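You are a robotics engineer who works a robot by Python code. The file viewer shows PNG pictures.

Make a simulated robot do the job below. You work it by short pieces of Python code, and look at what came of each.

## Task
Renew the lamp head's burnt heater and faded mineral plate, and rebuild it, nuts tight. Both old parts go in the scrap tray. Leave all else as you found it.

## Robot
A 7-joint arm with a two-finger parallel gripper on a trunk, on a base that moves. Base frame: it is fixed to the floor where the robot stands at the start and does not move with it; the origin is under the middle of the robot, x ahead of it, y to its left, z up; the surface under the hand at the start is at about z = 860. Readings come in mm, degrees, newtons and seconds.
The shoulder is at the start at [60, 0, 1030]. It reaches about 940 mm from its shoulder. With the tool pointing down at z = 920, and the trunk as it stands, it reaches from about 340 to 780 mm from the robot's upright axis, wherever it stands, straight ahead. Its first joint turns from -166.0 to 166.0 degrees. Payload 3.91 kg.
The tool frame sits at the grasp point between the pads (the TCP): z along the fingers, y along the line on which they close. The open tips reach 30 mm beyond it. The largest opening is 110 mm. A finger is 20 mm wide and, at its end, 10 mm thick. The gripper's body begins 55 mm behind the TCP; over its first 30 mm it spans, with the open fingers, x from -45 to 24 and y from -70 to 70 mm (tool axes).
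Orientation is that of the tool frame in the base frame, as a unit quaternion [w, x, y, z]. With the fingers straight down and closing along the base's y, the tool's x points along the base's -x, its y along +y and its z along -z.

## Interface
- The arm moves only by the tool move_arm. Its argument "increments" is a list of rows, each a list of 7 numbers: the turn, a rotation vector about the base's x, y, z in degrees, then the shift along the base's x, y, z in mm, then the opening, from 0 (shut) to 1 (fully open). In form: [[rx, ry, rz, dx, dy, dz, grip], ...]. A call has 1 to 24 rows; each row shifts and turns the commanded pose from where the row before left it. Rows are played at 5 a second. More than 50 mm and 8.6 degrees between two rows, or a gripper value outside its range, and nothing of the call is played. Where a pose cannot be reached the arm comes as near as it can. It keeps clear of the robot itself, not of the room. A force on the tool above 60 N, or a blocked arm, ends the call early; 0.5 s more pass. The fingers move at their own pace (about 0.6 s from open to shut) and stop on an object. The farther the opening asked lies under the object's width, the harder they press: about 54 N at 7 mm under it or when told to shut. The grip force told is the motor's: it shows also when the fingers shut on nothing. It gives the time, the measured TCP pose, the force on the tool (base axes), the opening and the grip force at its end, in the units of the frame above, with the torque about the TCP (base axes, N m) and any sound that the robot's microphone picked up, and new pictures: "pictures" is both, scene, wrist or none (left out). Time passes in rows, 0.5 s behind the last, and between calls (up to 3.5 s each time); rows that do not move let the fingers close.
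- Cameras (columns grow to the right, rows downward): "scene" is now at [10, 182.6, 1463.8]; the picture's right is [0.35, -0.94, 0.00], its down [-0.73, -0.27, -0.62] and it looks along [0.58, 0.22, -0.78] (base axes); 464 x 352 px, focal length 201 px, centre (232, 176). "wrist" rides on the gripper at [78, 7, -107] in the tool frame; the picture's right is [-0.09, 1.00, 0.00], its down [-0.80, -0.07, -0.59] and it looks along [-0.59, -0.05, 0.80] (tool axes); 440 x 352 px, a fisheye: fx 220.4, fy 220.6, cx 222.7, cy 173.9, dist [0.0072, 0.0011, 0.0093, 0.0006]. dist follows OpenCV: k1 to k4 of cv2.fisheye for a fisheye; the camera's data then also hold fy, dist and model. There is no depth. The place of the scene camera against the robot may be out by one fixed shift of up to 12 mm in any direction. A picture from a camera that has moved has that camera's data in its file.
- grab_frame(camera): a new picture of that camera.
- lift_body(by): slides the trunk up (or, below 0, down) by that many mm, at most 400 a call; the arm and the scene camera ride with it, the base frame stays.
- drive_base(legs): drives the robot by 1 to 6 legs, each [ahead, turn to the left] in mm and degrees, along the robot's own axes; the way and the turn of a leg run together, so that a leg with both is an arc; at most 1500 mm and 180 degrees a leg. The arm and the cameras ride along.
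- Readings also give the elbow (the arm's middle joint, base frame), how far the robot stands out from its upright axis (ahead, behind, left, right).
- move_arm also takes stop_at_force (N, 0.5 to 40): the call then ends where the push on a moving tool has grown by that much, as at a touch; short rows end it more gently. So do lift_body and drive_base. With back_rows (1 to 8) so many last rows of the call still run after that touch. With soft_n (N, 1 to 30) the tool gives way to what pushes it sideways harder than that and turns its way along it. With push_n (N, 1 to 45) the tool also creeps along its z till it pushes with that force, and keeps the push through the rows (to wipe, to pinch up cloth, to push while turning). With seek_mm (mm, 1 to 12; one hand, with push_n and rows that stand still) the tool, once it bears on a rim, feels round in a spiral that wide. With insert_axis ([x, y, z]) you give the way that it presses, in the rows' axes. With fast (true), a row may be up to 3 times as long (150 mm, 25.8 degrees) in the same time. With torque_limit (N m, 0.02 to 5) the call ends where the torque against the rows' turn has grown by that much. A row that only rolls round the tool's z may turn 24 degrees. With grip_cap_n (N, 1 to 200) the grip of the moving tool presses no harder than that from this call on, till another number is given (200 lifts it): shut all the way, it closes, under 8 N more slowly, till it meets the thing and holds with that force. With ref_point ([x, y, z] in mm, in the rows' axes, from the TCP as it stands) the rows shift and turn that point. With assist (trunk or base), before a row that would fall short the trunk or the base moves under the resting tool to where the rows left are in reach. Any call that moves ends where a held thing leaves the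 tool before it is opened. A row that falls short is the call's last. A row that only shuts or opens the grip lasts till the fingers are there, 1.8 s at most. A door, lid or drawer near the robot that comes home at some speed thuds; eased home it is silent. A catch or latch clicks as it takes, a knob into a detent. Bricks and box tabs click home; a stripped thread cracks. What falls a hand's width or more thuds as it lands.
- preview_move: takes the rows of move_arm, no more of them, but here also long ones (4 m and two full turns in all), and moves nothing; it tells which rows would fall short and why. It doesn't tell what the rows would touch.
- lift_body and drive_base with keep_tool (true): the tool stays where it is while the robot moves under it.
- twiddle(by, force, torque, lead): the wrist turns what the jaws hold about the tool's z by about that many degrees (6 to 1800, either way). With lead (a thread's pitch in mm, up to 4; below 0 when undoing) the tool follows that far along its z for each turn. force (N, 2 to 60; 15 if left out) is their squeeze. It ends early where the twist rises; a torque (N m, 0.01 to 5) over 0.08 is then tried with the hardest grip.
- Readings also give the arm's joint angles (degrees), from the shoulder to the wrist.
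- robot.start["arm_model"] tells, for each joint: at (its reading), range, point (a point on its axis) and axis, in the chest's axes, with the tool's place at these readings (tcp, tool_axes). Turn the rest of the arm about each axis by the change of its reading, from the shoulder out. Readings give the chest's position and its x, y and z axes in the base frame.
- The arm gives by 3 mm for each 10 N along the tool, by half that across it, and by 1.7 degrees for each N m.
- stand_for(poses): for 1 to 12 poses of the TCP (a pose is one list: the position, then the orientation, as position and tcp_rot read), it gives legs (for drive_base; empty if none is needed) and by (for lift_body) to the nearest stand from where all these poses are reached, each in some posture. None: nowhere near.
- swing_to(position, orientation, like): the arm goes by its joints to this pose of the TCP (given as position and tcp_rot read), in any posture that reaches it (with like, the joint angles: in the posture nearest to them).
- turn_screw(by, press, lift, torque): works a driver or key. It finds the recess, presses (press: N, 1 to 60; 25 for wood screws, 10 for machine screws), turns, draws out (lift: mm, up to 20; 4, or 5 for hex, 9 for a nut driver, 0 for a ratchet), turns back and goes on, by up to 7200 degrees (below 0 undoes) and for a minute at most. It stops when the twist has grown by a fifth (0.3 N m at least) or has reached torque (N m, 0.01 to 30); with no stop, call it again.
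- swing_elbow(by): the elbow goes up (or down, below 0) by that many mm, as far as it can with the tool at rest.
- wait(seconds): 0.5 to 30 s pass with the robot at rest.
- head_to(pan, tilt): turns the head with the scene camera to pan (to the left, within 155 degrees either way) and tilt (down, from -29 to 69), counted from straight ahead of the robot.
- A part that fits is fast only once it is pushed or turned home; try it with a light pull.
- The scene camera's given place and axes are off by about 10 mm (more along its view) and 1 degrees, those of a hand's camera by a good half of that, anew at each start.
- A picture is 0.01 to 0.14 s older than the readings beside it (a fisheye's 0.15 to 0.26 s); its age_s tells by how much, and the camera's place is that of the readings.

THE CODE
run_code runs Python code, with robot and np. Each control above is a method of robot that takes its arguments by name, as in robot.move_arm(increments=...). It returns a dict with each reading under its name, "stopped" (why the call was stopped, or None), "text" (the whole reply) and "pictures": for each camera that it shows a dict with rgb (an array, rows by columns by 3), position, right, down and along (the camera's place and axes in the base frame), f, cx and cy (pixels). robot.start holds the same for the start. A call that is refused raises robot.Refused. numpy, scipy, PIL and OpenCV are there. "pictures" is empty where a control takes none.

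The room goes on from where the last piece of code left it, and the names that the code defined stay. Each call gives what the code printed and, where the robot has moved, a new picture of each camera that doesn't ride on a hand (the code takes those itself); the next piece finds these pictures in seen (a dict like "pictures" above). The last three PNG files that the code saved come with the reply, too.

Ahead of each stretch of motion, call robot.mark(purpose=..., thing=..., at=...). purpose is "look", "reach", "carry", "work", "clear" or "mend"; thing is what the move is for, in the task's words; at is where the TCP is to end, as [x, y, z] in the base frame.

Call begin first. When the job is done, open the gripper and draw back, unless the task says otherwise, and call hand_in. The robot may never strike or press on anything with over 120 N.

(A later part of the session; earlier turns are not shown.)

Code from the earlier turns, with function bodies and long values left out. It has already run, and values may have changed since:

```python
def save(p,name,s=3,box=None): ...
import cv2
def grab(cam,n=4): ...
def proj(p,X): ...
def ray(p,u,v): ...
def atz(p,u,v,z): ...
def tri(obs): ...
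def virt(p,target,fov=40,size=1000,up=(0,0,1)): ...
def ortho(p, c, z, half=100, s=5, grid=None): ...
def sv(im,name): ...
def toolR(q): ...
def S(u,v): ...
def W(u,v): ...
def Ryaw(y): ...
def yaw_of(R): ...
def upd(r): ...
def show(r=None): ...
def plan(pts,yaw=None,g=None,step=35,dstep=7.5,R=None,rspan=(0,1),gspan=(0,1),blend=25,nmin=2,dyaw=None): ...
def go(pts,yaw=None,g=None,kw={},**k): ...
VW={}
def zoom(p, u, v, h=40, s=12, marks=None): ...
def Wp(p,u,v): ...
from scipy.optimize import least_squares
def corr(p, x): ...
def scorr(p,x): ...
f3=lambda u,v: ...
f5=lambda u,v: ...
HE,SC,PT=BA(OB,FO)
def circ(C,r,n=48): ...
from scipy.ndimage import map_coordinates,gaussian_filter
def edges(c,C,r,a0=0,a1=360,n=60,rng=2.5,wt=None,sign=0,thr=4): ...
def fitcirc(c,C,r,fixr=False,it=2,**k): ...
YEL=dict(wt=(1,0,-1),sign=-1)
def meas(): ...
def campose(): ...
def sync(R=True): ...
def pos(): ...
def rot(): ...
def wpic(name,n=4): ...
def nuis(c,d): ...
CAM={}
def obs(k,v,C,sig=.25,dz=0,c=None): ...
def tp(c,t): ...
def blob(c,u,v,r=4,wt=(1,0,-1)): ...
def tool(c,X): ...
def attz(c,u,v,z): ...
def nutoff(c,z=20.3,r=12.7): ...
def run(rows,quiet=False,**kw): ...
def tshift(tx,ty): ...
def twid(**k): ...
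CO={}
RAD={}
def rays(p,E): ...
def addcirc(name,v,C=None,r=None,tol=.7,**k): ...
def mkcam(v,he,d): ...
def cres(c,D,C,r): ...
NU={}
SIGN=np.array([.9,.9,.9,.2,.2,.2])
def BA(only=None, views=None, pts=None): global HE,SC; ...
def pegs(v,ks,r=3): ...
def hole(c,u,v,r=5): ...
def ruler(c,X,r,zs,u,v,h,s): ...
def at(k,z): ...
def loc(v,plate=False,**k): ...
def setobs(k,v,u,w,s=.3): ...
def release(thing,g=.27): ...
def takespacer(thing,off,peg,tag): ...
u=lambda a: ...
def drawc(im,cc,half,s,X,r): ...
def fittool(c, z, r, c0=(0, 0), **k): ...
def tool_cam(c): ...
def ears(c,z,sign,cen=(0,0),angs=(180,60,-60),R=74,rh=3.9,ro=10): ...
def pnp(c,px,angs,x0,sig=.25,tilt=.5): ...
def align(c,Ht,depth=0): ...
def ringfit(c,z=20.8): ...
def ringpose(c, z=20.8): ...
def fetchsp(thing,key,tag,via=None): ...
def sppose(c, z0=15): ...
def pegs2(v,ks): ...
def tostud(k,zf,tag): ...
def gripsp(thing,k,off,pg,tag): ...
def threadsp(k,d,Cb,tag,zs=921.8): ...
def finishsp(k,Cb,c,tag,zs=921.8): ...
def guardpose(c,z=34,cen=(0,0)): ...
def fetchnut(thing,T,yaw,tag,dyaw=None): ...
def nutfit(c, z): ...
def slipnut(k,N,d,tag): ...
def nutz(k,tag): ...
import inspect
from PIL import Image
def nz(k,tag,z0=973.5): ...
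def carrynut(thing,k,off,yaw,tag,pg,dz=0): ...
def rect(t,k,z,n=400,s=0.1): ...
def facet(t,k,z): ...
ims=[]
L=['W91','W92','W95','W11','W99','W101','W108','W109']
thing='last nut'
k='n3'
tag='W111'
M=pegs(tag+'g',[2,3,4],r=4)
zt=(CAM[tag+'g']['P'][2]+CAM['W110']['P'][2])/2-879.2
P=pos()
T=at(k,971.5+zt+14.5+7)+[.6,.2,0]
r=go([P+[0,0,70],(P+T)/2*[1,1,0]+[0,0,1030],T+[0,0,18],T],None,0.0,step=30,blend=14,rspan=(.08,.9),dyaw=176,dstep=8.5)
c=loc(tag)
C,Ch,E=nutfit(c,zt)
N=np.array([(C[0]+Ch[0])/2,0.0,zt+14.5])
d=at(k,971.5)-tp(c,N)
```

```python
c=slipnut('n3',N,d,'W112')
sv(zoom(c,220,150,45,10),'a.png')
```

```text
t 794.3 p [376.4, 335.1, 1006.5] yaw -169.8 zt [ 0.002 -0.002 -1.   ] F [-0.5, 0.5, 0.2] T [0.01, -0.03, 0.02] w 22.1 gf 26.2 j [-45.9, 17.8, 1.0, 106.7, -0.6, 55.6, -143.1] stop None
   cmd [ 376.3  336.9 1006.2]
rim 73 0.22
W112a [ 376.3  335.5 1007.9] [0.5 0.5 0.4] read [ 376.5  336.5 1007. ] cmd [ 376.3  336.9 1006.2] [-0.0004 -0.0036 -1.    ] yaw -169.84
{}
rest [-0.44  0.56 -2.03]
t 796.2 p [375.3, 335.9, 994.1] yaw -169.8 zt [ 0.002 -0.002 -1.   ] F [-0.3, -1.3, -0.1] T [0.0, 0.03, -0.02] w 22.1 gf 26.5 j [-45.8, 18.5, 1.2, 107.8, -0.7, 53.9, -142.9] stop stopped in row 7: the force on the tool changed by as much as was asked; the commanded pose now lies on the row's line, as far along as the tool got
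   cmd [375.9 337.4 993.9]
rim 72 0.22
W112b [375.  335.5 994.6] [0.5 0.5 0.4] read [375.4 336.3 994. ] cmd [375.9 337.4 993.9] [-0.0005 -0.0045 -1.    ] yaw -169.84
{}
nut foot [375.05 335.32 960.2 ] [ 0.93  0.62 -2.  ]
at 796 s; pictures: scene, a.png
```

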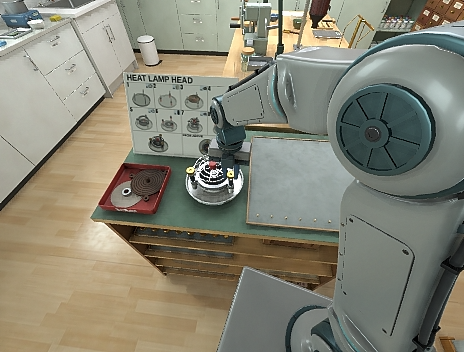

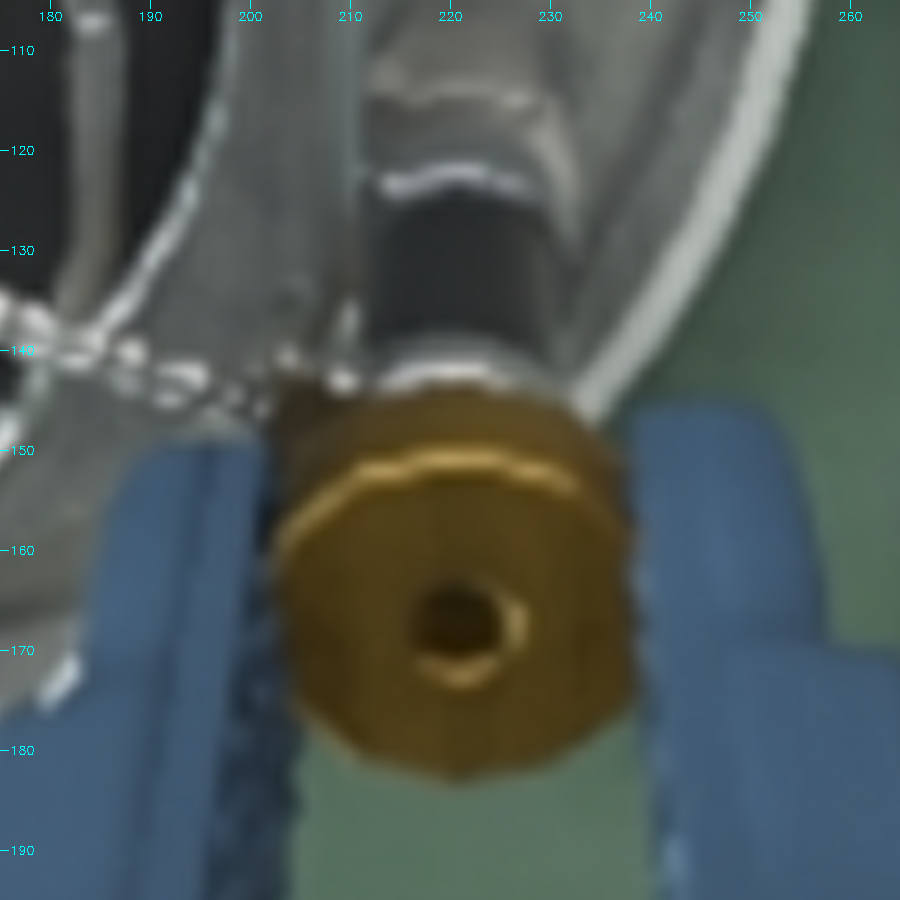

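```python
robot.mark(purpose='work',thing='last nut',at=[376,336,993])
r=run([[0,0,0,0.4,-0.2,0,0.0]]+[[0,0,0,0,0,0,0.0]]*2+[[0,0,-14.5,0,0,0,0.0]]*20,push_n=2.5,torque_limit=0.38,grip_cap_n=40)
print(r['text'])
c=nutz('n3','W113');print(facet('W113','n3',975.0))
```

```text
t 801.3 p [376.6, 335.3, 993.1] yaw -100.1 zt [ 0.003 -0.003 -1.   ] F [0.7, -2.7, 0.5] T [-0.03, -0.03, 0.07] w 22.1 gf 32.1 j [-84.1, 24.7, -47.0, 108.0, 21.3, 56.5, 127.8] stop None
   cmd [377.2 336.8 992.9]
clock: 801.3
position: [376.6, 335.3, 993.1]
tcp_rot: [0.002, 0.766, 0.642, 0.0]
force: [0.7, -2.7, 0.5]
ft_torque: [-0.03, -0.03, 0.07]
gripper_width: 22.1
grasp_force: 32.1
joint angles: [-84.1, 24.7, -47.0, 108.0, 21.3, 56.5, 127.8]
elbow: [105.7, 177.1, 1360.4]
joints allow a turn about the tool's z of: [80.0, -360.0]
trunk travel left (down, up): [-473.0, 137.0]
robot x, y, heading: [2.1, 2.7, 0.1]
stands out: [436.0, 250.0, 437.0, 258.0]
chest position: [-0.7, 0.0, 1028.2]
chest axes: [[1.0, 0.0001, 0.0], [-0.0001, 1.0, 0.0], [0.0, 0.0, 1.0]]
head pan, tilt: [20.5, 51.6]
rim 83 0.12
W113 [371.6 336.  993.6] [0.8 0.5 0.4] read [375.8 335.8 993.5] cmd [377.2 336.8 992.9] [ 0.0002 -0.0025 -1.    ] yaw -100.13
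{}
nut top [371.89 337.09 974.36] r 13.04 in tool [ 1.14  0.05 19.25]
(np.float64(12.89), np.float64(0.06), np.float64(12.4), np.int64(134))
at 801 s; pictures: scene, a.png
```

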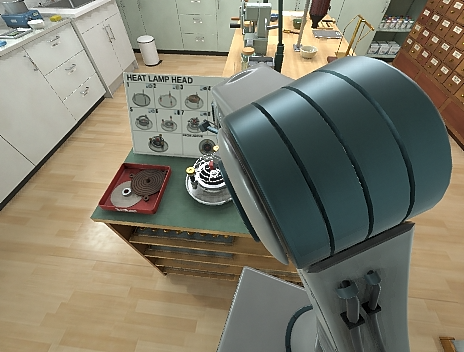

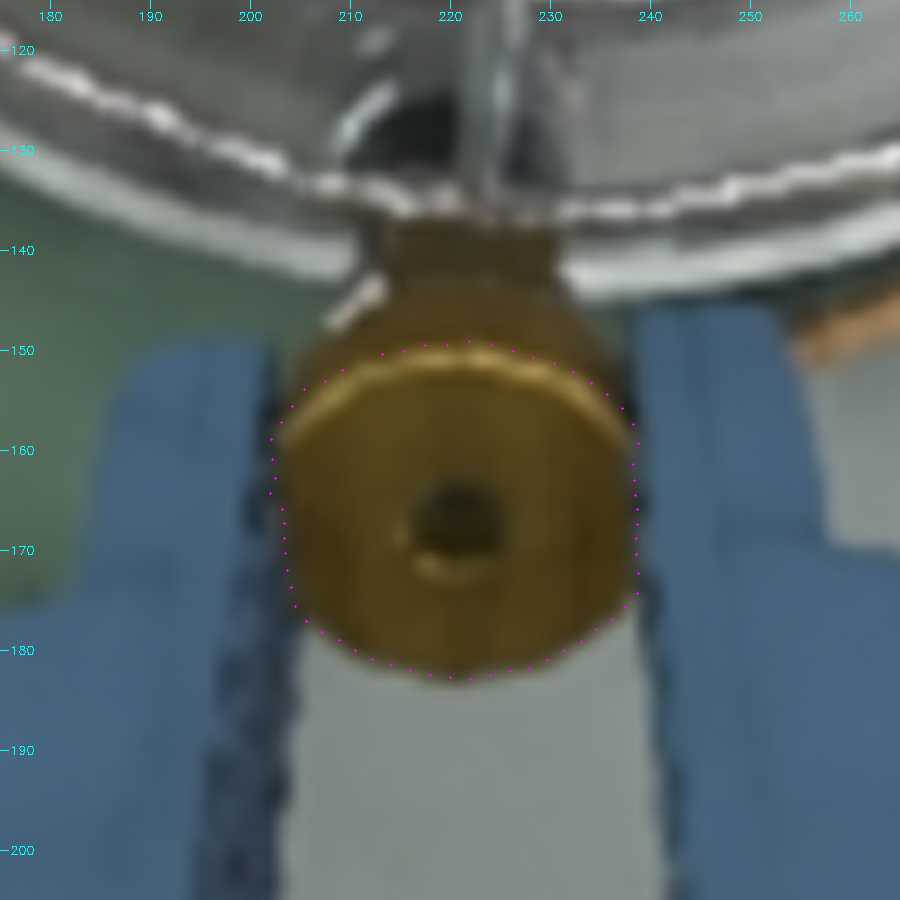

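```python
def stroke(k,tag,back=None,fwd=290,tl=0.3,cap=40,sh=(0,0,0),n=15):
    if back is None: back=(190-yaw_of(rot()))%360
    m=int(np.ceil(back/23.5))
    r=run([[0,0,0,*sh,0.31]]+[[0,0,back/m,0,0,0,0.31]]*m+[[0,0,0,0,0,0,0.27],[0,0,0,0,0,0,0.0]],grip_cap_n=cap)
    r=run([[0,0,-fwd/n,0,0,-fwd/n/360,0.0]]*n,torque_limit=tl)
    for kk in r:
        if kk not in robot.start and kk not in('pictures',"joints allow a turn about the tool's z of",'mean force'): print('  ',kk,r[kk])
    c=wpic(tag,6);return r
r=stroke('n3','W114',sh=(0,-.3,0))
sv(zoom(corr(VW['W114'],HE),220,160,45,10),'a.png')
```

```text
t 805.9 p [377.0, 335.9, 992.0] yaw -169.8 zt [ 0.002 -0.004 -1.   ] F [0.3, -0.3, 1.1] T [-0.01, -0.02, -0.03] w 23.7 gf 32.6 j [-37.9, 19.0, 10.6, 107.7, -4.5, 53.8, -139.6] stop None
   cmd [377.2 336.5 992.9]
   {'mean force': [0.17, -0.66, 0.37]}
t 811.2 p [376.8, 335.5, 992.0] yaw -70.2 zt [ 0.002 -0.001 -1.   ] F [-0.8, -1.5, 0.4] T [0.04, -0.01, -0.13] w 22.3 gf 29.9 j [-78.4, 22.8, -39.4, 107.9, 17.4, 55.3, 101.3] stop stopped in row 15: the torque grew by the amount asked; the commanded pose is now the measured one
   cmd [375.9 335.7 992.1]
   stopped in row 15 the torque grew by the amount asked; the commanded pose is now the measured one
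at 811 s; pictures: scene, a.png
```

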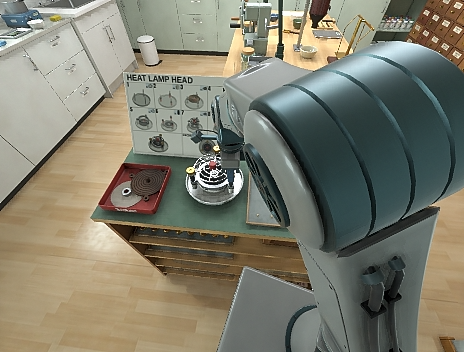

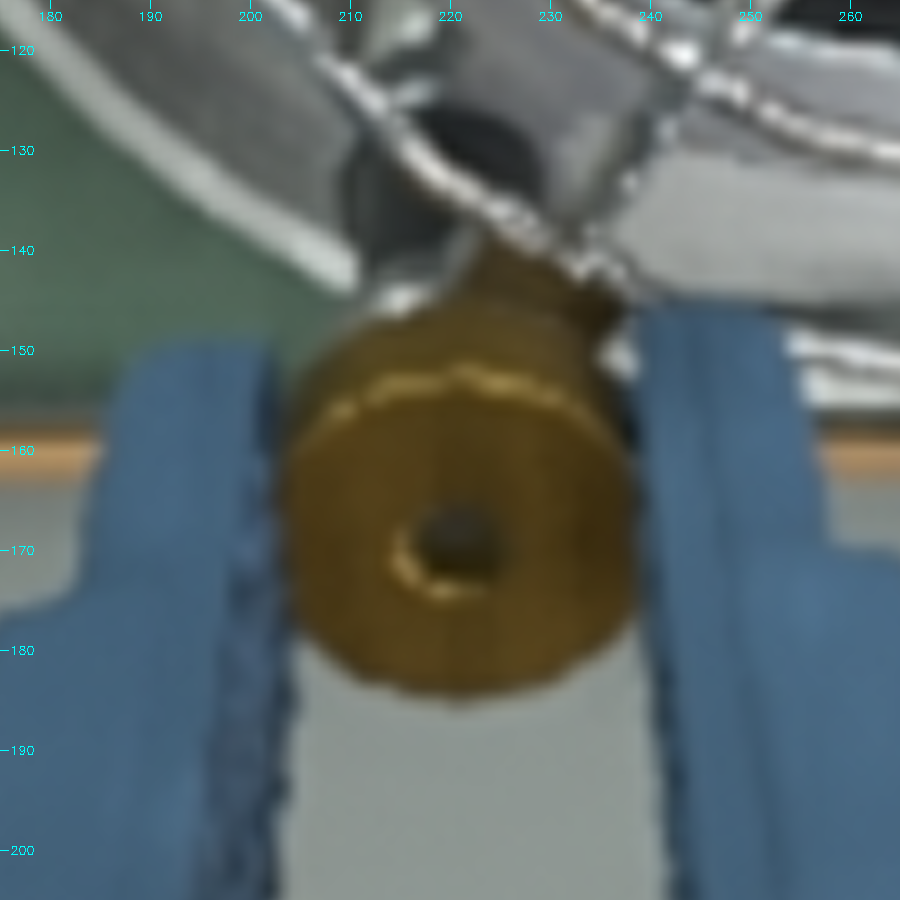

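```python
c=nutz('n3','W114');print(facet('W114','n3',974.5))
r=run([[0,0,-6,0,0,-6/360,0.0]]*6,torque_limit=0.55,grip_cap_n=200)
c=nutz('n3','W115');print(facet('W115','n3',974.5))
```

```text
rim 70 0.22
W114 [376.5 335.2 991.9] [0.5 0.6 0.4] read [375.9 335.7 992.1] cmd [375.9 335.7 992.1] [ 0.0016 -0.0007 -1.    ] yaw -70.12
{}
nut top [376.42 336.05 974.68] r 12.92 in tool [ 0.82  0.19 17.27]
(np.float64(12.77), np.float64(0.126), np.float64(11.6), np.int64(125))
t 813.6 p [376.8, 335.7, 991.9] yaw -105.2 zt [ 0.001 -0.004 -1.   ] F [-0.3, 0.6, 1.3] T [-0.04, -0.02, 0.3] w 21.9 gf 52.4 j [-84.6, 25.4, -47.9, 107.7, 22.2, 56.8, 132.2] stop None
   cmd [375.9 335.7 992. ]
rim 81 0.13
W115 [374.  336.4 991.9] [0.7 0.5 0.3] read [375.8 336.6 992. ] cmd [375.9 335.7 992. ] [-0.0045 -0.0025 -1.    ] yaw -105.22
{}
nut top [374.19 336.63 974.13] r 12.92 in tool [ 0.32  0.16 17.81]
(np.float64(12.8), np.float64(0.084), np.float64(5.2), np.int64(128))
at 814 s; pictures: scene, a.png
```

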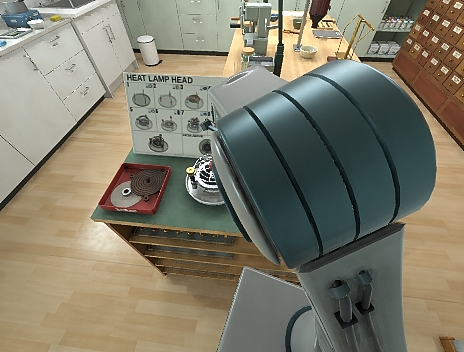

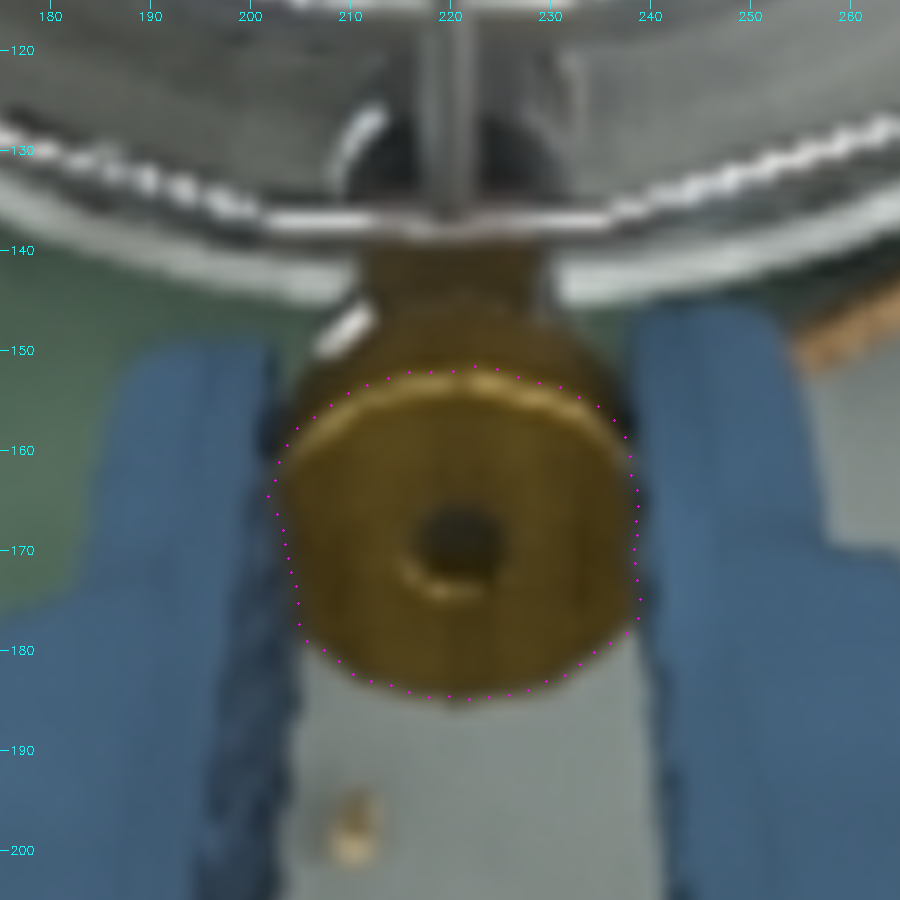

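```python
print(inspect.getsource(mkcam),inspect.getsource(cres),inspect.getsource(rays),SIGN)
def nutfree(t,k):
    c0=CAM[t]
    best=None
    C,rr,E,e=fitcirc(c0,at(k,974.5),12.85,it=4,rng=3.5,**YEL)
    # far and near arcs only (the flanks can be hidden by the pads)
    E=E[np.abs(E[:,0]-221)<14]
    Dn=rays(c0,E)
    def res(x):
        c=mkcam(t,HE,x[:6]);r=[cres(c,CO['rim'][t],PT['rim'],RAD['rim'])]
        r.append(cres(c,Dn,at(k,x[6]),x[7]))
        s=np.array(SIGN,float).copy();s[5]=5
        r.append(x[:6]/s);r.append([(x[7]-12.85)/.3]);return np.concatenate(r)
    s=least_squares(res,np.r_[NU[t],974,12.85],loss='soft_l1');sd=np.sqrt(np.diag(np.linalg.pinv(s.jac.T@s.jac)))
    c=mkcam(t,HE,s.x[:6]);print(t,k,'top %.2f +-%.2f r %.2f'%(s.x[6],sd[6],s.x[7]),'hand',c['P'].round(1),'yaw %.1f (%.1f)'%(yaw_of(c['Rt']),yaw_of(c0['Rt'])),'w',VW[t]['w'])
for t,k in [('W3','n3'),('W4','n3'),('W5','n3'),('W10','n2'),('W11','n2'),('W15','n1'),('W16','n1'),('W89b','n1'),('W90','n1'),('W91','n1'),('W92','n1'),('W93','n1'),('W95','n1'),('W98b','n2'),('W99','n2'),('W101','n2'),('W102','n2'),('W103','n2'),('W104','n2'),('W105','n2'),('W106','n2'),('W107','n2'),('W108','n2'),('W109','n2'),('W112b','n3'),('W113','n3'),('W114','n3'),('W115','n3')]:
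    try: nutfree(t,k)
    except Exception as ex: print(t,'err',repr(ex))
```

```text
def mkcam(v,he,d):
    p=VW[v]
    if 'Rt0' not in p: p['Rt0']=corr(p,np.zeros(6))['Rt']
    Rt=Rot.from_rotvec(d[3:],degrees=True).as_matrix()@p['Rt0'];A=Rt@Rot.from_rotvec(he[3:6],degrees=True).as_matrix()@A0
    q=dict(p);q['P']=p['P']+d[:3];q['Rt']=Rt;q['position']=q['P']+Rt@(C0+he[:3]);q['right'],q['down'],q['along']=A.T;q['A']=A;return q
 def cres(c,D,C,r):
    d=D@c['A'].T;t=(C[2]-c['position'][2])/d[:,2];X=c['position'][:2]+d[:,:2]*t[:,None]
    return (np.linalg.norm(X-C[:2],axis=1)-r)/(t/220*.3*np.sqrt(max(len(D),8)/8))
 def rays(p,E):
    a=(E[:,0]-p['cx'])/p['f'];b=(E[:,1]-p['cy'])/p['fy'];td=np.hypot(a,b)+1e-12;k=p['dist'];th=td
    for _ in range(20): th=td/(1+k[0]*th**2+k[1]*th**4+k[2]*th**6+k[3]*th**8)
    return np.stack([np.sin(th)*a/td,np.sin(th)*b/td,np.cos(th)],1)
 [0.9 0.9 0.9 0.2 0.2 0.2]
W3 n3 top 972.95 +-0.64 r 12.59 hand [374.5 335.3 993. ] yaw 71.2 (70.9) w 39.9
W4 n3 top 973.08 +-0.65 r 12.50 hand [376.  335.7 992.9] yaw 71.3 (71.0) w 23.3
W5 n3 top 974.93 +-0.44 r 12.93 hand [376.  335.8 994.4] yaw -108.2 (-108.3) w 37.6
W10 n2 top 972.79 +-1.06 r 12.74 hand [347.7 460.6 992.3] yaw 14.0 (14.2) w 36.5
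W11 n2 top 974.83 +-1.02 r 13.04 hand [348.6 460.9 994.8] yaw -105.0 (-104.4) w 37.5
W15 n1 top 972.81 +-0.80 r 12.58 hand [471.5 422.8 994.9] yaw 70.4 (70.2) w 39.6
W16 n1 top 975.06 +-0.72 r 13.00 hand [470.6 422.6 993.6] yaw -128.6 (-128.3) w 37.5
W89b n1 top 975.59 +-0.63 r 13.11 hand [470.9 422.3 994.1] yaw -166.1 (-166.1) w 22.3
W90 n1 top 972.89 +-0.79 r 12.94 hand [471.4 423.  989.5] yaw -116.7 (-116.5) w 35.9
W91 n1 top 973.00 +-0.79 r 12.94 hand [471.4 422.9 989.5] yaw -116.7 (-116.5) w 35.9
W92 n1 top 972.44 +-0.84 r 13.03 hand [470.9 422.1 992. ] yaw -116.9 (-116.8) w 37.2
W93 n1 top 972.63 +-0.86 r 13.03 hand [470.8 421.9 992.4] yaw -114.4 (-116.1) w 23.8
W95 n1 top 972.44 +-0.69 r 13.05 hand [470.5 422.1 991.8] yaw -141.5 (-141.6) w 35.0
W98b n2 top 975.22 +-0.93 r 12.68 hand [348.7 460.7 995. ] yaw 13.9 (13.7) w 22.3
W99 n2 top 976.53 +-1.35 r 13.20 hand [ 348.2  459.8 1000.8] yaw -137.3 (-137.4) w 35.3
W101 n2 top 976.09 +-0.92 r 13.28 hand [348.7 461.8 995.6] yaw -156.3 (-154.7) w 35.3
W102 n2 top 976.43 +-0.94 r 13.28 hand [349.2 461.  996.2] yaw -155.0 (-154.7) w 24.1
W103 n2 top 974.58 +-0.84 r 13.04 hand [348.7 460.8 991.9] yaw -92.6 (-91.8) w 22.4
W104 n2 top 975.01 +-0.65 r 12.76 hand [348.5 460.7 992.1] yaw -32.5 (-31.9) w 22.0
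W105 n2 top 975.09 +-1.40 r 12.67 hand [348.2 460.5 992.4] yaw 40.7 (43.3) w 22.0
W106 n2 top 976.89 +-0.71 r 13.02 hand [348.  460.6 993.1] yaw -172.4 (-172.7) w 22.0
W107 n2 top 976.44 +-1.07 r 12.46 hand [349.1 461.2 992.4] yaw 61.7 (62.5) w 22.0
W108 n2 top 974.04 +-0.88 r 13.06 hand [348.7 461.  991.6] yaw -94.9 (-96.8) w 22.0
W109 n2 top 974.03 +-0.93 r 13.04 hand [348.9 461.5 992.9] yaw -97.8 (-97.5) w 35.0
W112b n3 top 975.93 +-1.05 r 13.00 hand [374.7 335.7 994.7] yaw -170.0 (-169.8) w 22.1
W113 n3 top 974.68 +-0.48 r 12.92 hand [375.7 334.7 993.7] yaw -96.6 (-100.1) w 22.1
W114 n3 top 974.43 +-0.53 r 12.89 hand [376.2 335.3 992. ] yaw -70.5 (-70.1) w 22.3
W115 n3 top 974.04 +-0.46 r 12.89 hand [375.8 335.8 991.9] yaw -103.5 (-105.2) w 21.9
at 814 s; pictures: none, as the robot has not moved
```

```python
def stroke(k,tag,parts=(145,145),tl=0.45,sh=(0,0,0),y0=190):
    back=(y0-yaw_of(rot()))%360;m=int(np.ceil(back/23.5))
    r=run([[0,0,0,*sh,0.31]]+[[0,0,back/m,0,0,0,0.31]]*m+[[0,0,0,0,0,0,0.27],[0,0,0,0,0,0,0.0]],grip_cap_n=200)
    for a in parts:
        n=int(np.ceil(a/13));t0=r['ft_torque'][2]
        r=run([[0,0,-a/n,0,0,-a/n/360,0.0]]*n,torque_limit=float(np.clip(tl-t0,.15,.7)))
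        if 'sound' in r['text'] or 'heard' in r['text']: print(r['text'])
        if r['stopped']: break
    wpic(tag,6);loc(tag);nutfree(tag,k);sv(zoom(CAM[tag],220,160,45,10),'a.png');return r
r=stroke('n3','W116',sh=(0,0,1.5))
```

```text
t 818.2 p [376.7, 334.7, 993.6] yaw -169.8 zt [-0.002 -0.004 -1.   ] F [-2.3, 2.1, -2.7] T [-0.02, 0.0, 0.02] w 23.8 gf 54.1 j [-38.1, 18.9, 10.3, 107.7, -4.1, 54.0, -140.0] stop None
   cmd [375.9 335.7 993.5]
   {'mean force': [-0.71, 0.76, -0.01]}
t 822.6 p [376.4, 334.3, 994.1] yaw 46.1 zt [-0.001 -0.003 -1.   ] F [0.3, -0.6, -1.0] T [0.02, 0.02, 0.4] w 22.1 gf 53.4 j [-60.1, 19.2, -16.2, 107.7, 6.5, 54.2, -5.1] stop None
   cmd [375.9 335.7 993.1]
t 823.6 p [376.7, 334.5, 994.1] yaw 22.5 zt [ 0.002  0.002 -1.   ] F [0.5, 0.6, 0.3] T [0.05, -0.06, -0.44] w 22.2 gf 54.2 j [-62.4, 19.3, -19.2, 107.9, 7.9, 53.9, 17.1] stop stopped in row 4: the torque grew by the amount asked; the commanded pose is now the measured one
   cmd [377.  334.4 994.1]
rim 87 0.2
W116 [376.8 335.  993.7] [0.4 0.4 0.4] read [377.  334.4 994.1] cmd [377.  334.4 994.1] [-0.001   0.0012 -1.    ] yaw 22.43
{}
W116 n3 top 974.41 +-1.02 r 12.53 hand [375.7 335.4 993.7] yaw 21.6 (22.4) w 22.2
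at 824 s; pictures: scene, a.png
```

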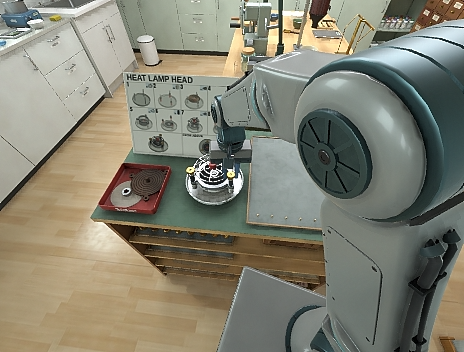

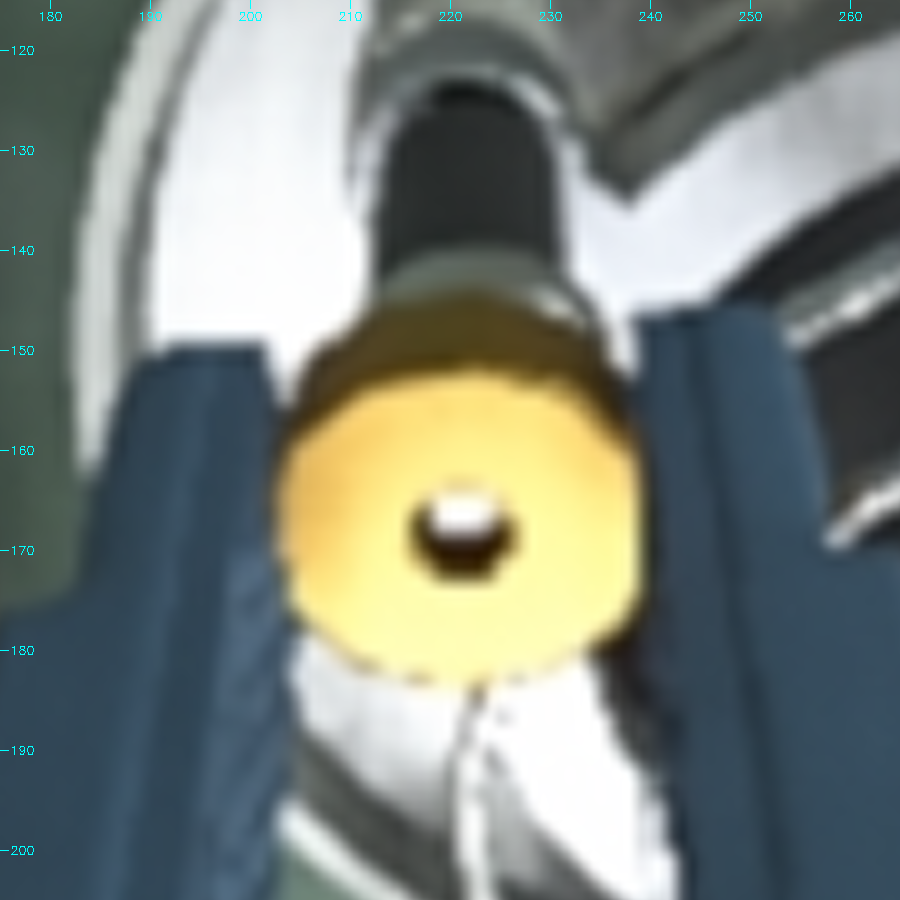

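```python
L=['W3','W4','W10','W15','W98b','W105','W107','W116']
ims=[]
for t in L:
    k={'W3':'n3','W4':'n3','W10':'n2','W15':'n1','W116':'n3'}.get(t,'n2')
    uv=proj(CAM[t],at(k,973.5));u=int(round(uv[0]))
    im=np.clip(VW[t]['rgb'],0,255).astype(np.uint8)[116:192,u-25:u+25]
    ims.append(cv2.resize(im,None,fx=7,fy=7,interpolation=cv2.INTER_CUBIC))
    im=VW[t]['rgb'].astype(float);col=im[116:192,u-1:u+2].mean(1);Y=col.mean(1)
    g=np.gradient(Y);pk=[]
    for i in range(1,len(g)-1):
        if abs(g[i])>=abs(g[i-1]) and abs(g[i])>abs(g[i+1]) and abs(g[i])>6:
            a,b,cc=np.abs(g[i-1:i+2]);pk.append((round(116+i+.5*(a-cc)/(a-2*b+cc),2),int(g[i])))
    print(t,round(yaw_of(CAM[t]['Rt'])),CAM[t]['P'][2].round(1),[(float(a),b) for a,b in pk])
Image.fromarray(np.vstack([np.hstack(ims[:4]),np.hstack(ims[4:])])).save('a.png')
```

```text
W3 71 993.0 [(117.35, 22), (121.92, 6), (125.03, -24), (140.04, 30), (144.17, -15), (152.56, 25), (165.06, 12), (169.6, -60), (172.97, 48), (183.67, -27), (186.11, 20), (188.02, -22)]
W4 71 992.8 [(122.86, -20), (138.88, 25), (143.09, -13), (151.39, 17), (163.76, 18), (168.29, -55), (171.98, 38), (182.71, -27), (185.02, 20), (186.96, -17), (189.99, 35)]
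W10 14 992.4 [(118.21, 8), (124.52, -19), (127.01, 6), (140.98, 23), (145.07, -13), (152.94, 47), (165.92, 22), (170.38, -70), (173.96, 68), (183.6, -16)]
W15 70 995.6 [(117.87, 10), (120.01, -14), (123.67, -30), (137.22, 18), (141.33, -6), (148.67, 29), (161.16, 19), (165.78, -77), (169.11, 49), (179.91, -30), (183.84, 6)]
W98b 14 995.0 [(123.02, -34), (140.06, 21), (143.77, -12), (151.56, 45), (165.88, -46), (172.04, 71), (181.89, -21), (183.98, 24), (185.91, -9), (189.87, -10)]
W105 43 992.3 [(124.81, -15), (141.76, 21), (145.71, -12), (153.95, 49), (166.17, -63), (175.05, 67), (186.17, -50)]
W107 62 992.2 [(125.1, -21), (142.56, 23), (145.95, -13), (154.08, 24), (166.61, -42), (174.97, 49), (185.88, -32)]
W116 22 993.7 [(121.04, 16), (123.17, -40), (125.91, 6), (139.8, 19), (144.01, -13), (152.32, 51), (164.45, 11), (168.08, -76), (172.94, 74), (182.86, -16), (186.16, 18), (189.22, -9)]
at 824 s; pictures: a.png
```

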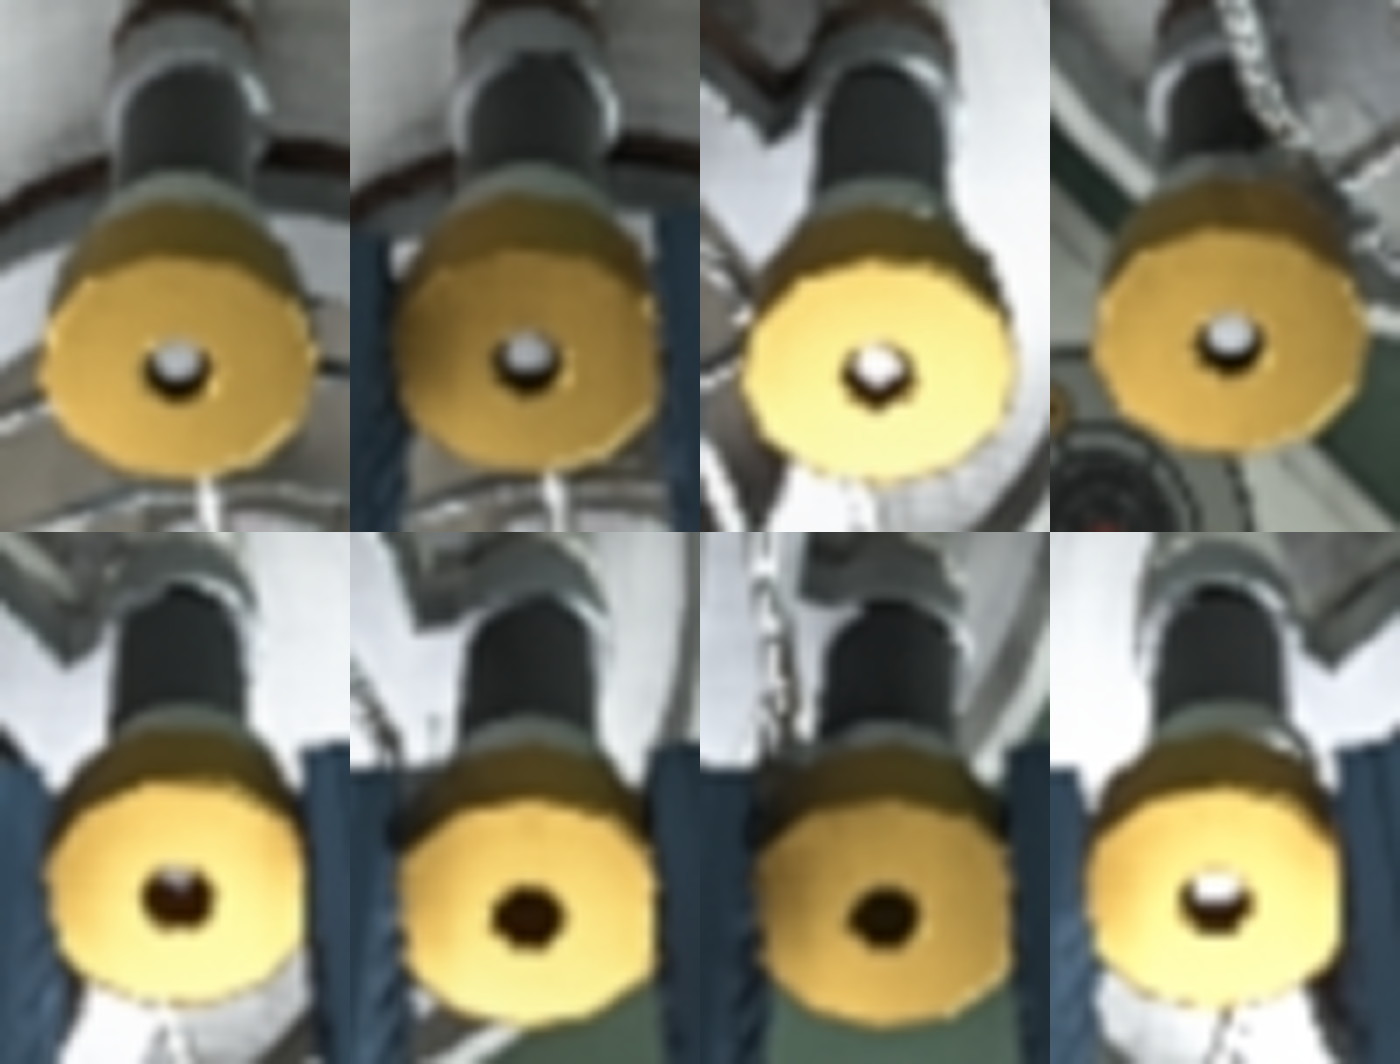

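```python
ims=[]
L=[('W88','n2'),('W89b','n2'),('W91','n2'),('W95','n2'),('W97','n3'),('W98b','n3'),('W101','n3'),('W109','n3'),('W111','n2'),('W112b','n2'),('W115','n2'),('W116','n2')]
for t,k in L:
    c=CAM[t];uv=proj(c,at(k,955))
    pts=np.vstack([proj(c,circ(at(k,958.2),9.5,20)),proj(c,circ(at(k,971.5),2.5,8)),proj(c,circ(at(k,922),7.6,14))])
    print(t,k,uv.round())
    u,v=int(np.clip(uv[0],30,409)),int(np.clip(uv[1],30,321))
    im=Image.fromarray(np.clip(c['rgb'],0,255).astype(np.uint8)[v-30:v+30,u-30:u+30]).resize((360,360),Image.BICUBIC);a=np.array(im)
    for p in pts: cv2.circle(a,(int((p[0]-u+30.5)*6),int((p[1]-v+30.5)*6)),1,(255,0,255),-1)
    cv2.putText(a,t+' '+k,(4,16),0,.55,(0,255,255),1);ims.append(a)
Image.fromarray(np.vstack([np.hstack(ims[i:i+4]) for i in(0,4,8)])).save('a.png')
```

```text
W88 n2 [171. 232.]
W89b n2 [169. 245.]
W91 n2 [ 85. 187.]
W95 n2 [123. 224.]
W97 n3 [ 85. 152.]
W98b n3 [ 75. 163.]
W101 n3 [363. 170.]
W109 n3 [271. 247.]
W111 n2 [ 87. 158.]
W112b n2 [ 77. 170.]
W115 n2 [108.   2.]
W116 n2 [368. 167.]
at 824 s; pictures: a.png
```

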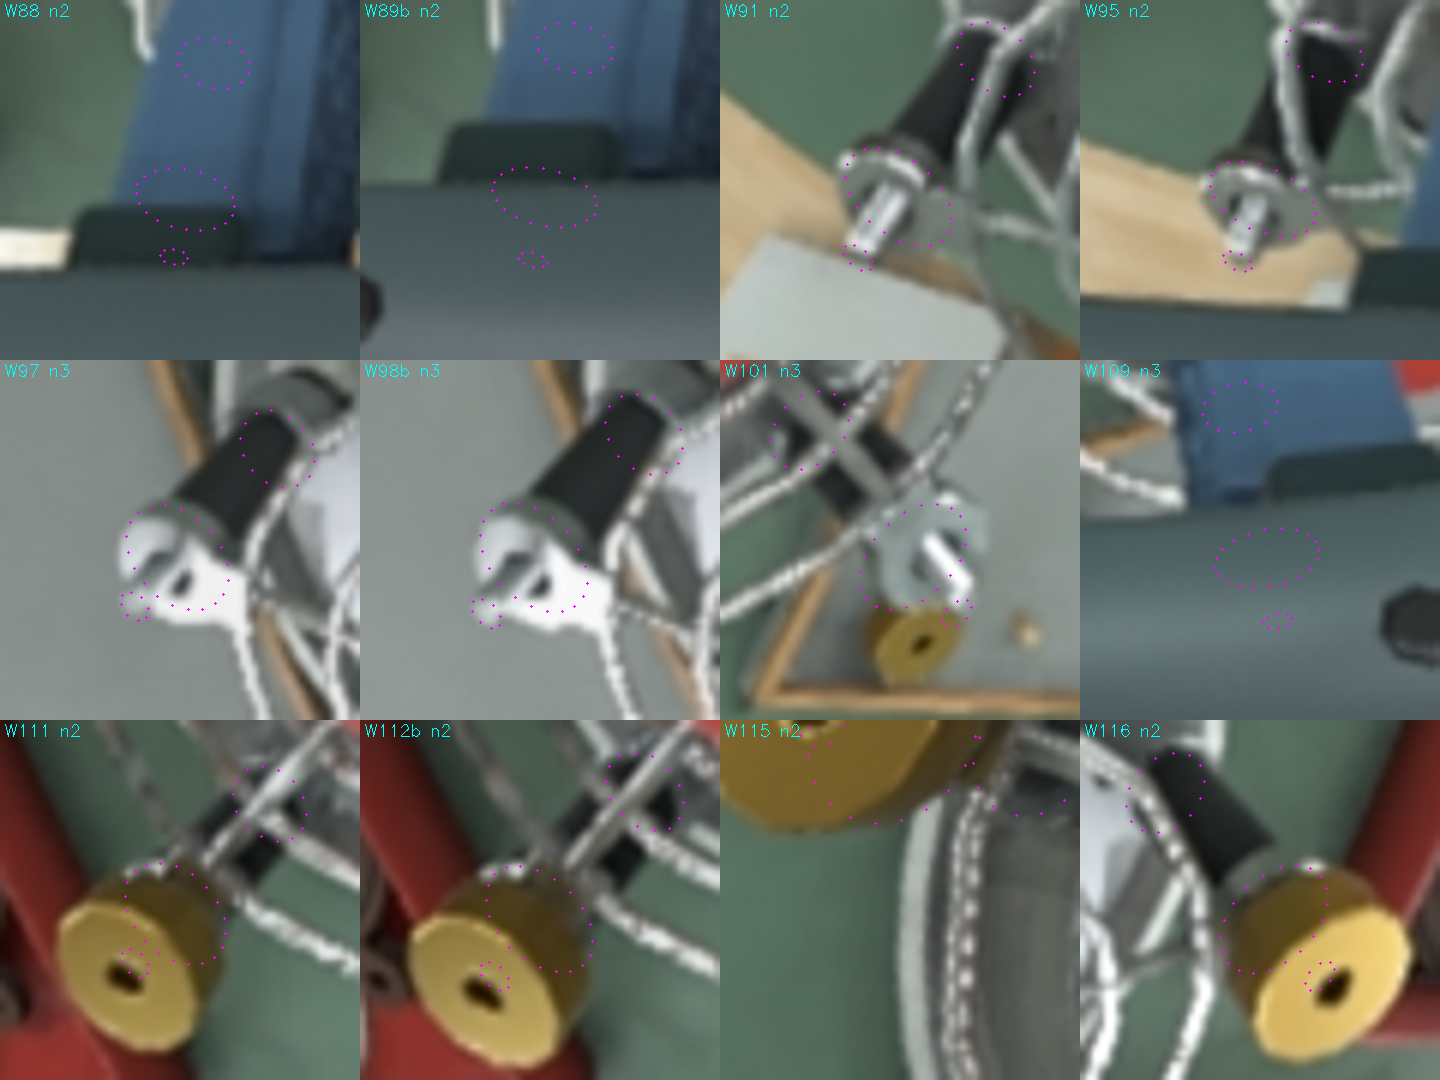

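```python
K=np.array([398.96,406.06,973.44])
ims=[];KO={}
L=['W2','W3','W7','W8','W9','W10','W13','W14','W15','W18','W86','W87','W88','W89b','W91','W95','W97','W98b','W99','W107','W109','W111','W112b','W116']
for t in L:
    c=CAM.get(t)
    if c is None or 'P' not in c: ims.append(np.zeros((240,240,3),np.uint8));continue
    uv=proj(c,K);pts=proj(c,circ(K,9.5,20))
    u,v=int(np.clip(uv[0],30,409)),int(np.clip(uv[1],30,321))
    a=np.array(Image.fromarray(np.clip(c['rgb'],0,255).astype(np.uint8)[v-30:v+30,u-30:u+30]).resize((240,240),Image.BICUBIC))
    for p in pts: cv2.circle(a,(int((p[0]-u+30.5)*4),int((p[1]-v+30.5)*4)),1,(0,255,255),-1)
    cv2.putText(a,t,(4,16),0,.55,(0,255,0),1);ims.append(a)
Image.fromarray(np.vstack([np.hstack(ims[i:i+6]) for i in(0,6,12,18)])).save('a.png')
```

```text
at 824 s; pictures: a.png
```

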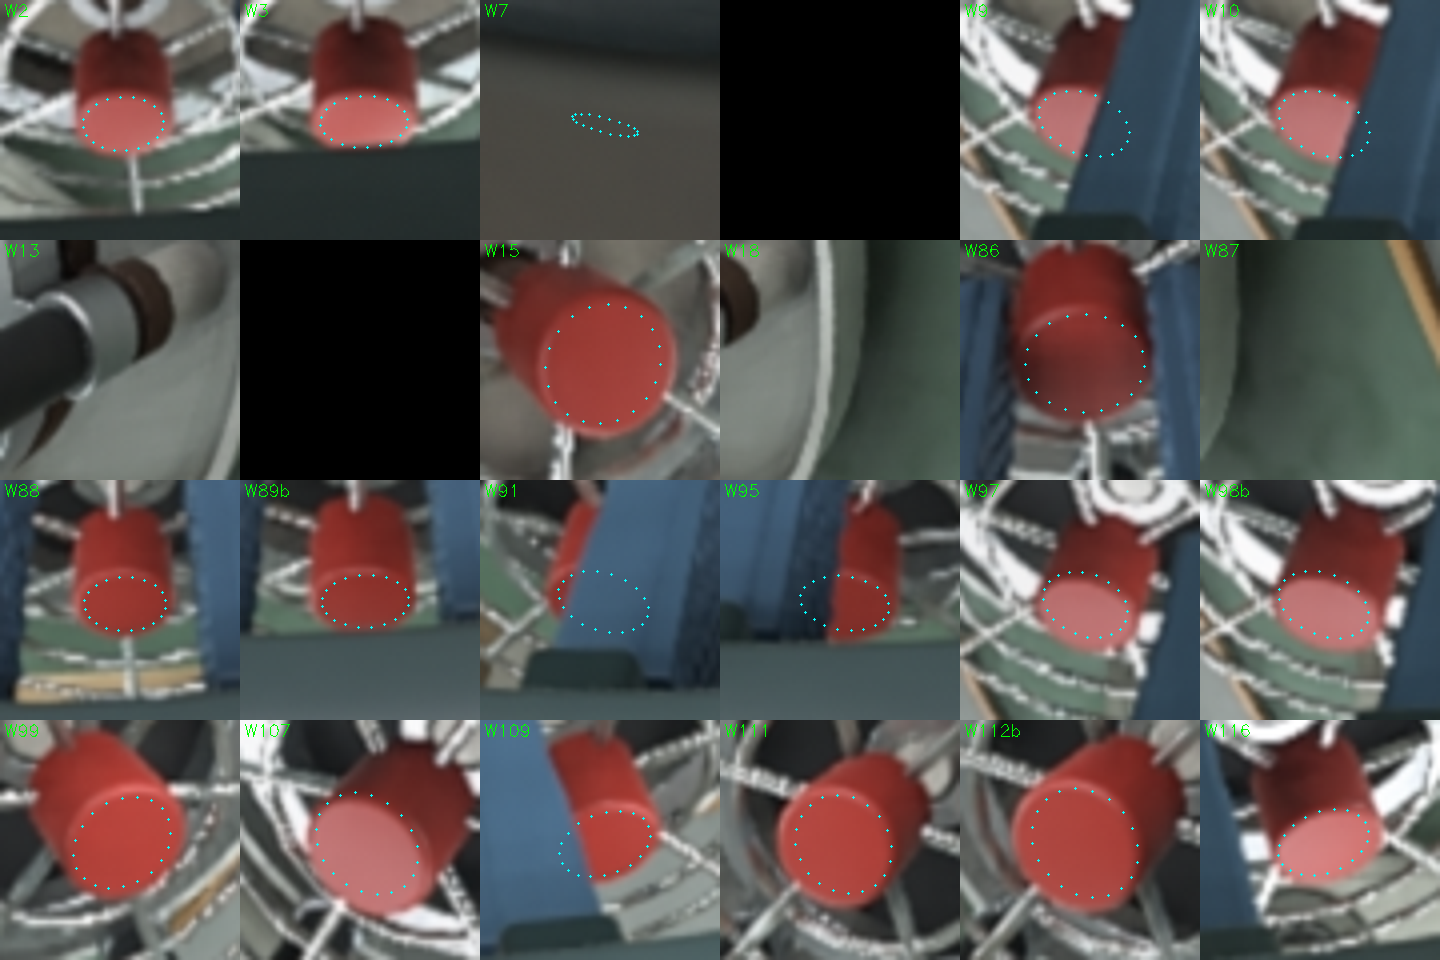

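```python
def knobedges(t):
    c=CAM[t];im=c['rgb'].astype(np.float32);Y=im[...,0]-0.5*(im[...,1]+im[...,2])
    a0=np.arctan2(*(K[:2]-c['position'][:2])[::-1]);E=[]
    for a in a0+np.radians(np.linspace(-80,80,25)):
        R=np.arange(7.5,15,0.1);uv=proj(c,np.stack([K[0]+R*np.cos(a),K[1]+R*np.sin(a),np.full(len(R),K[2])],1)).astype(np.float32)
        v=cv2.remap(Y,uv[None,:,0],uv[None,:,1],cv2.INTER_CUBIC)[0];g=-np.gradient(gaussian_filter(v,3));i=g.argmax()
        if 3<i<len(R)-4 and v[-1]>-15 and v[:10].mean()>40: E.append(uv[i])
    return np.array(E)
def ksolve(ts,r=None):
    D={t:rays(CAM[t],knobedges(t)) for t in ts}
    f=lambda x:np.concatenate([cres(CAM[t],D[t],x[:3],r or x[3]) for t in ts]+[[(x[3]-11)/5]])
    s=least_squares(f,np.r_[K,11],loss='soft_l1');sd=np.sqrt(np.diag(np.linalg.pinv(s.jac.T@s.jac)));print(ts,s.x.round(2),sd.round(2),[len(D[t]) for t in ts],round(s.cost,1));return s.x
x=ksolve(['W2','W3','W10','W15']);r0=x[3]
ksolve(['W86','W88','W89b'],r0)
ksolve(['W97','W98a','W98b','W99'],r0)
ksolve(['W97','W98b','W99','W107','W109','W111','W112a','W112b'],r0)
ksolve(['W109','W111','W112a','W112b','W114','W116'],r0)
ksolve(['W97','W98b','W99','W107','W109','W111','W112a','W112b','W114','W116'])
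for t in ['W2','W3','W10','W15','W86','W88','W89b','W95','W97','W98b','W99','W107','W109','W111','W112b','W114','W116']:
    try:
        c=CAM[t];D=rays(c,knobedges(t));s=least_squares(lambda x:cres(c,D,[x[0],x[1],K[2]],r0),K[:2],loss='soft_l1');dv=(K-c['position']);print(t,(s.x-K[:2]).round(2),'per mm up',(dv[:2]/-dv[2]).round(2),len(D))
    except Exception as ex: print(t,'err')
```

```text
['W2', 'W3', 'W10', 'W15'] [398.69 405.94 972.64  12.16] [0.1  0.09 0.21 0.17] [25, 25, 16, 25] 52.9
['W86', 'W88', 'W89b'] [398.8  406.44 972.45  11.  ] [0.21 0.1  0.17 5.  ] [18, 23, 23] 22.8
['W97', 'W98a', 'W98b', 'W99'] [399.68 406.92 974.2   11.  ] [0.12 0.11 0.12 5.  ] [25, 25, 25, 25] 28.2
['W97', 'W98b', 'W99', 'W107', 'W109', 'W111', 'W112a', 'W112b'] [399.35 407.01 973.99  11.  ] [0.06 0.06 0.06 5.  ] [25, 25, 25, 25, 15, 25, 25, 25] 96.5
['W109', 'W111', 'W112a', 'W112b', 'W114', 'W116'] [398.86 407.04 973.36  11.  ] [0.06 0.06 0.07 5.  ] [15, 25, 25, 25, 25, 25] 43.4
['W97', 'W98b', 'W99', 'W107', 'W109', 'W111', 'W112a', 'W112b', 'W114', 'W116'] [399.12 406.98 974.61  11.61] [0.05 0.05 0.13 0.08] [25, 25, 25, 25, 15, 25, 25, 25, 25, 25] 128.5
W2 [-0.43 -1.15] per mm up [0.4  1.05] 25
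W3 [-0.82 -2.29] per mm up [0.5  1.24] 25
W10 [-0.69  0.58] per mm up [ 1.13 -0.37] 16
W15 [-0.15 -0.28] per mm up [-0.32  0.47] 25
W86 [ 0.4 -0.3] per mm up [-0.43  0.57] 18
W88 [1.09 0.84] per mm up [-1.11 -0.2 ] 23
W89b [1.1  0.53] per mm up [-1.29 -0.24] 23
W95 [-1.88  0.57] per mm up [-1.2  -0.51] 15
W97 [1.54 0.33] per mm up [ 0.95 -0.32] 25
W98b [1.43 0.64] per mm up [ 1.1  -0.36] 25
W99 [0.54 0.14] per mm up [-0.13 -0.83] 25
W107 [0.74 1.65] per mm up [0.82 0.11] 25
W109 [-0.68  0.54] per mm up [ 0.28 -1.15] 15
W111 [-0.    1.15] per mm up [-0.42  0.46] 25
W112b [0.01 1.12] per mm up [-0.48  0.54] 25
W114 [-0.15  0.72] per mm up [ 0.37 -0.07] 25
W116 [-0.46  0.75] per mm up [0.85 0.81] 25
at 824 s; pictures: none, as the robot has not moved
```

```python
robot.mark(purpose='mend',thing='last nut',at=[376,336,994])
r=run([[0,0,8,0,0,8/360,0.0]]*7)
r=run([[0,0,11,0,0,11/360,0.0]]*9)
release('last nut',0.32)
wpic('W117',6);loc('W117');nutfree('W117','n3');sv(zoom(CAM['W117'],220,160,45,10),'a.png')
```

```text
t 825.4 p [376.1, 334.7, 993.7] yaw 79.4 zt [ 0.001  0.006 -1.   ] F [1.4, 1.9, 0.0] T [0.04, 0.01, -0.24] w 22.2 gf 54.1 j [-52.6, 18.5, -7.2, 108.0, 3.2, 53.5, -35.6] stop None
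   cmd [377.  334.4 994.3]
t 828.0 p [376.3, 334.9, 993.9] yaw 178.6 zt [ 0.002 -0.    -1.   ] F [-0.2, -0.3, 3.5] T [0.0, 0.05, -0.01] w 22.2 gf 54.0 j [-38.0, 18.7, 10.5, 107.8, -4.1, 53.7, -128.4] stop None
   cmd [377.  334.4 994.5]
rim 88 0.13
W117 [376.3 335.7 992.9] [0.5 0.4 0.4] read [377.1 336.3 992.8] cmd [377.  334.4 994.5] [-0.0012  0.0007 -1.    ] yaw 178.67
{}
W117 n3 top 973.93 +-1.48 r 13.18 hand [376.3 335.9 993. ] yaw 178.7 (178.7) w 35.0
at 829 s; pictures: scene, a.png
```

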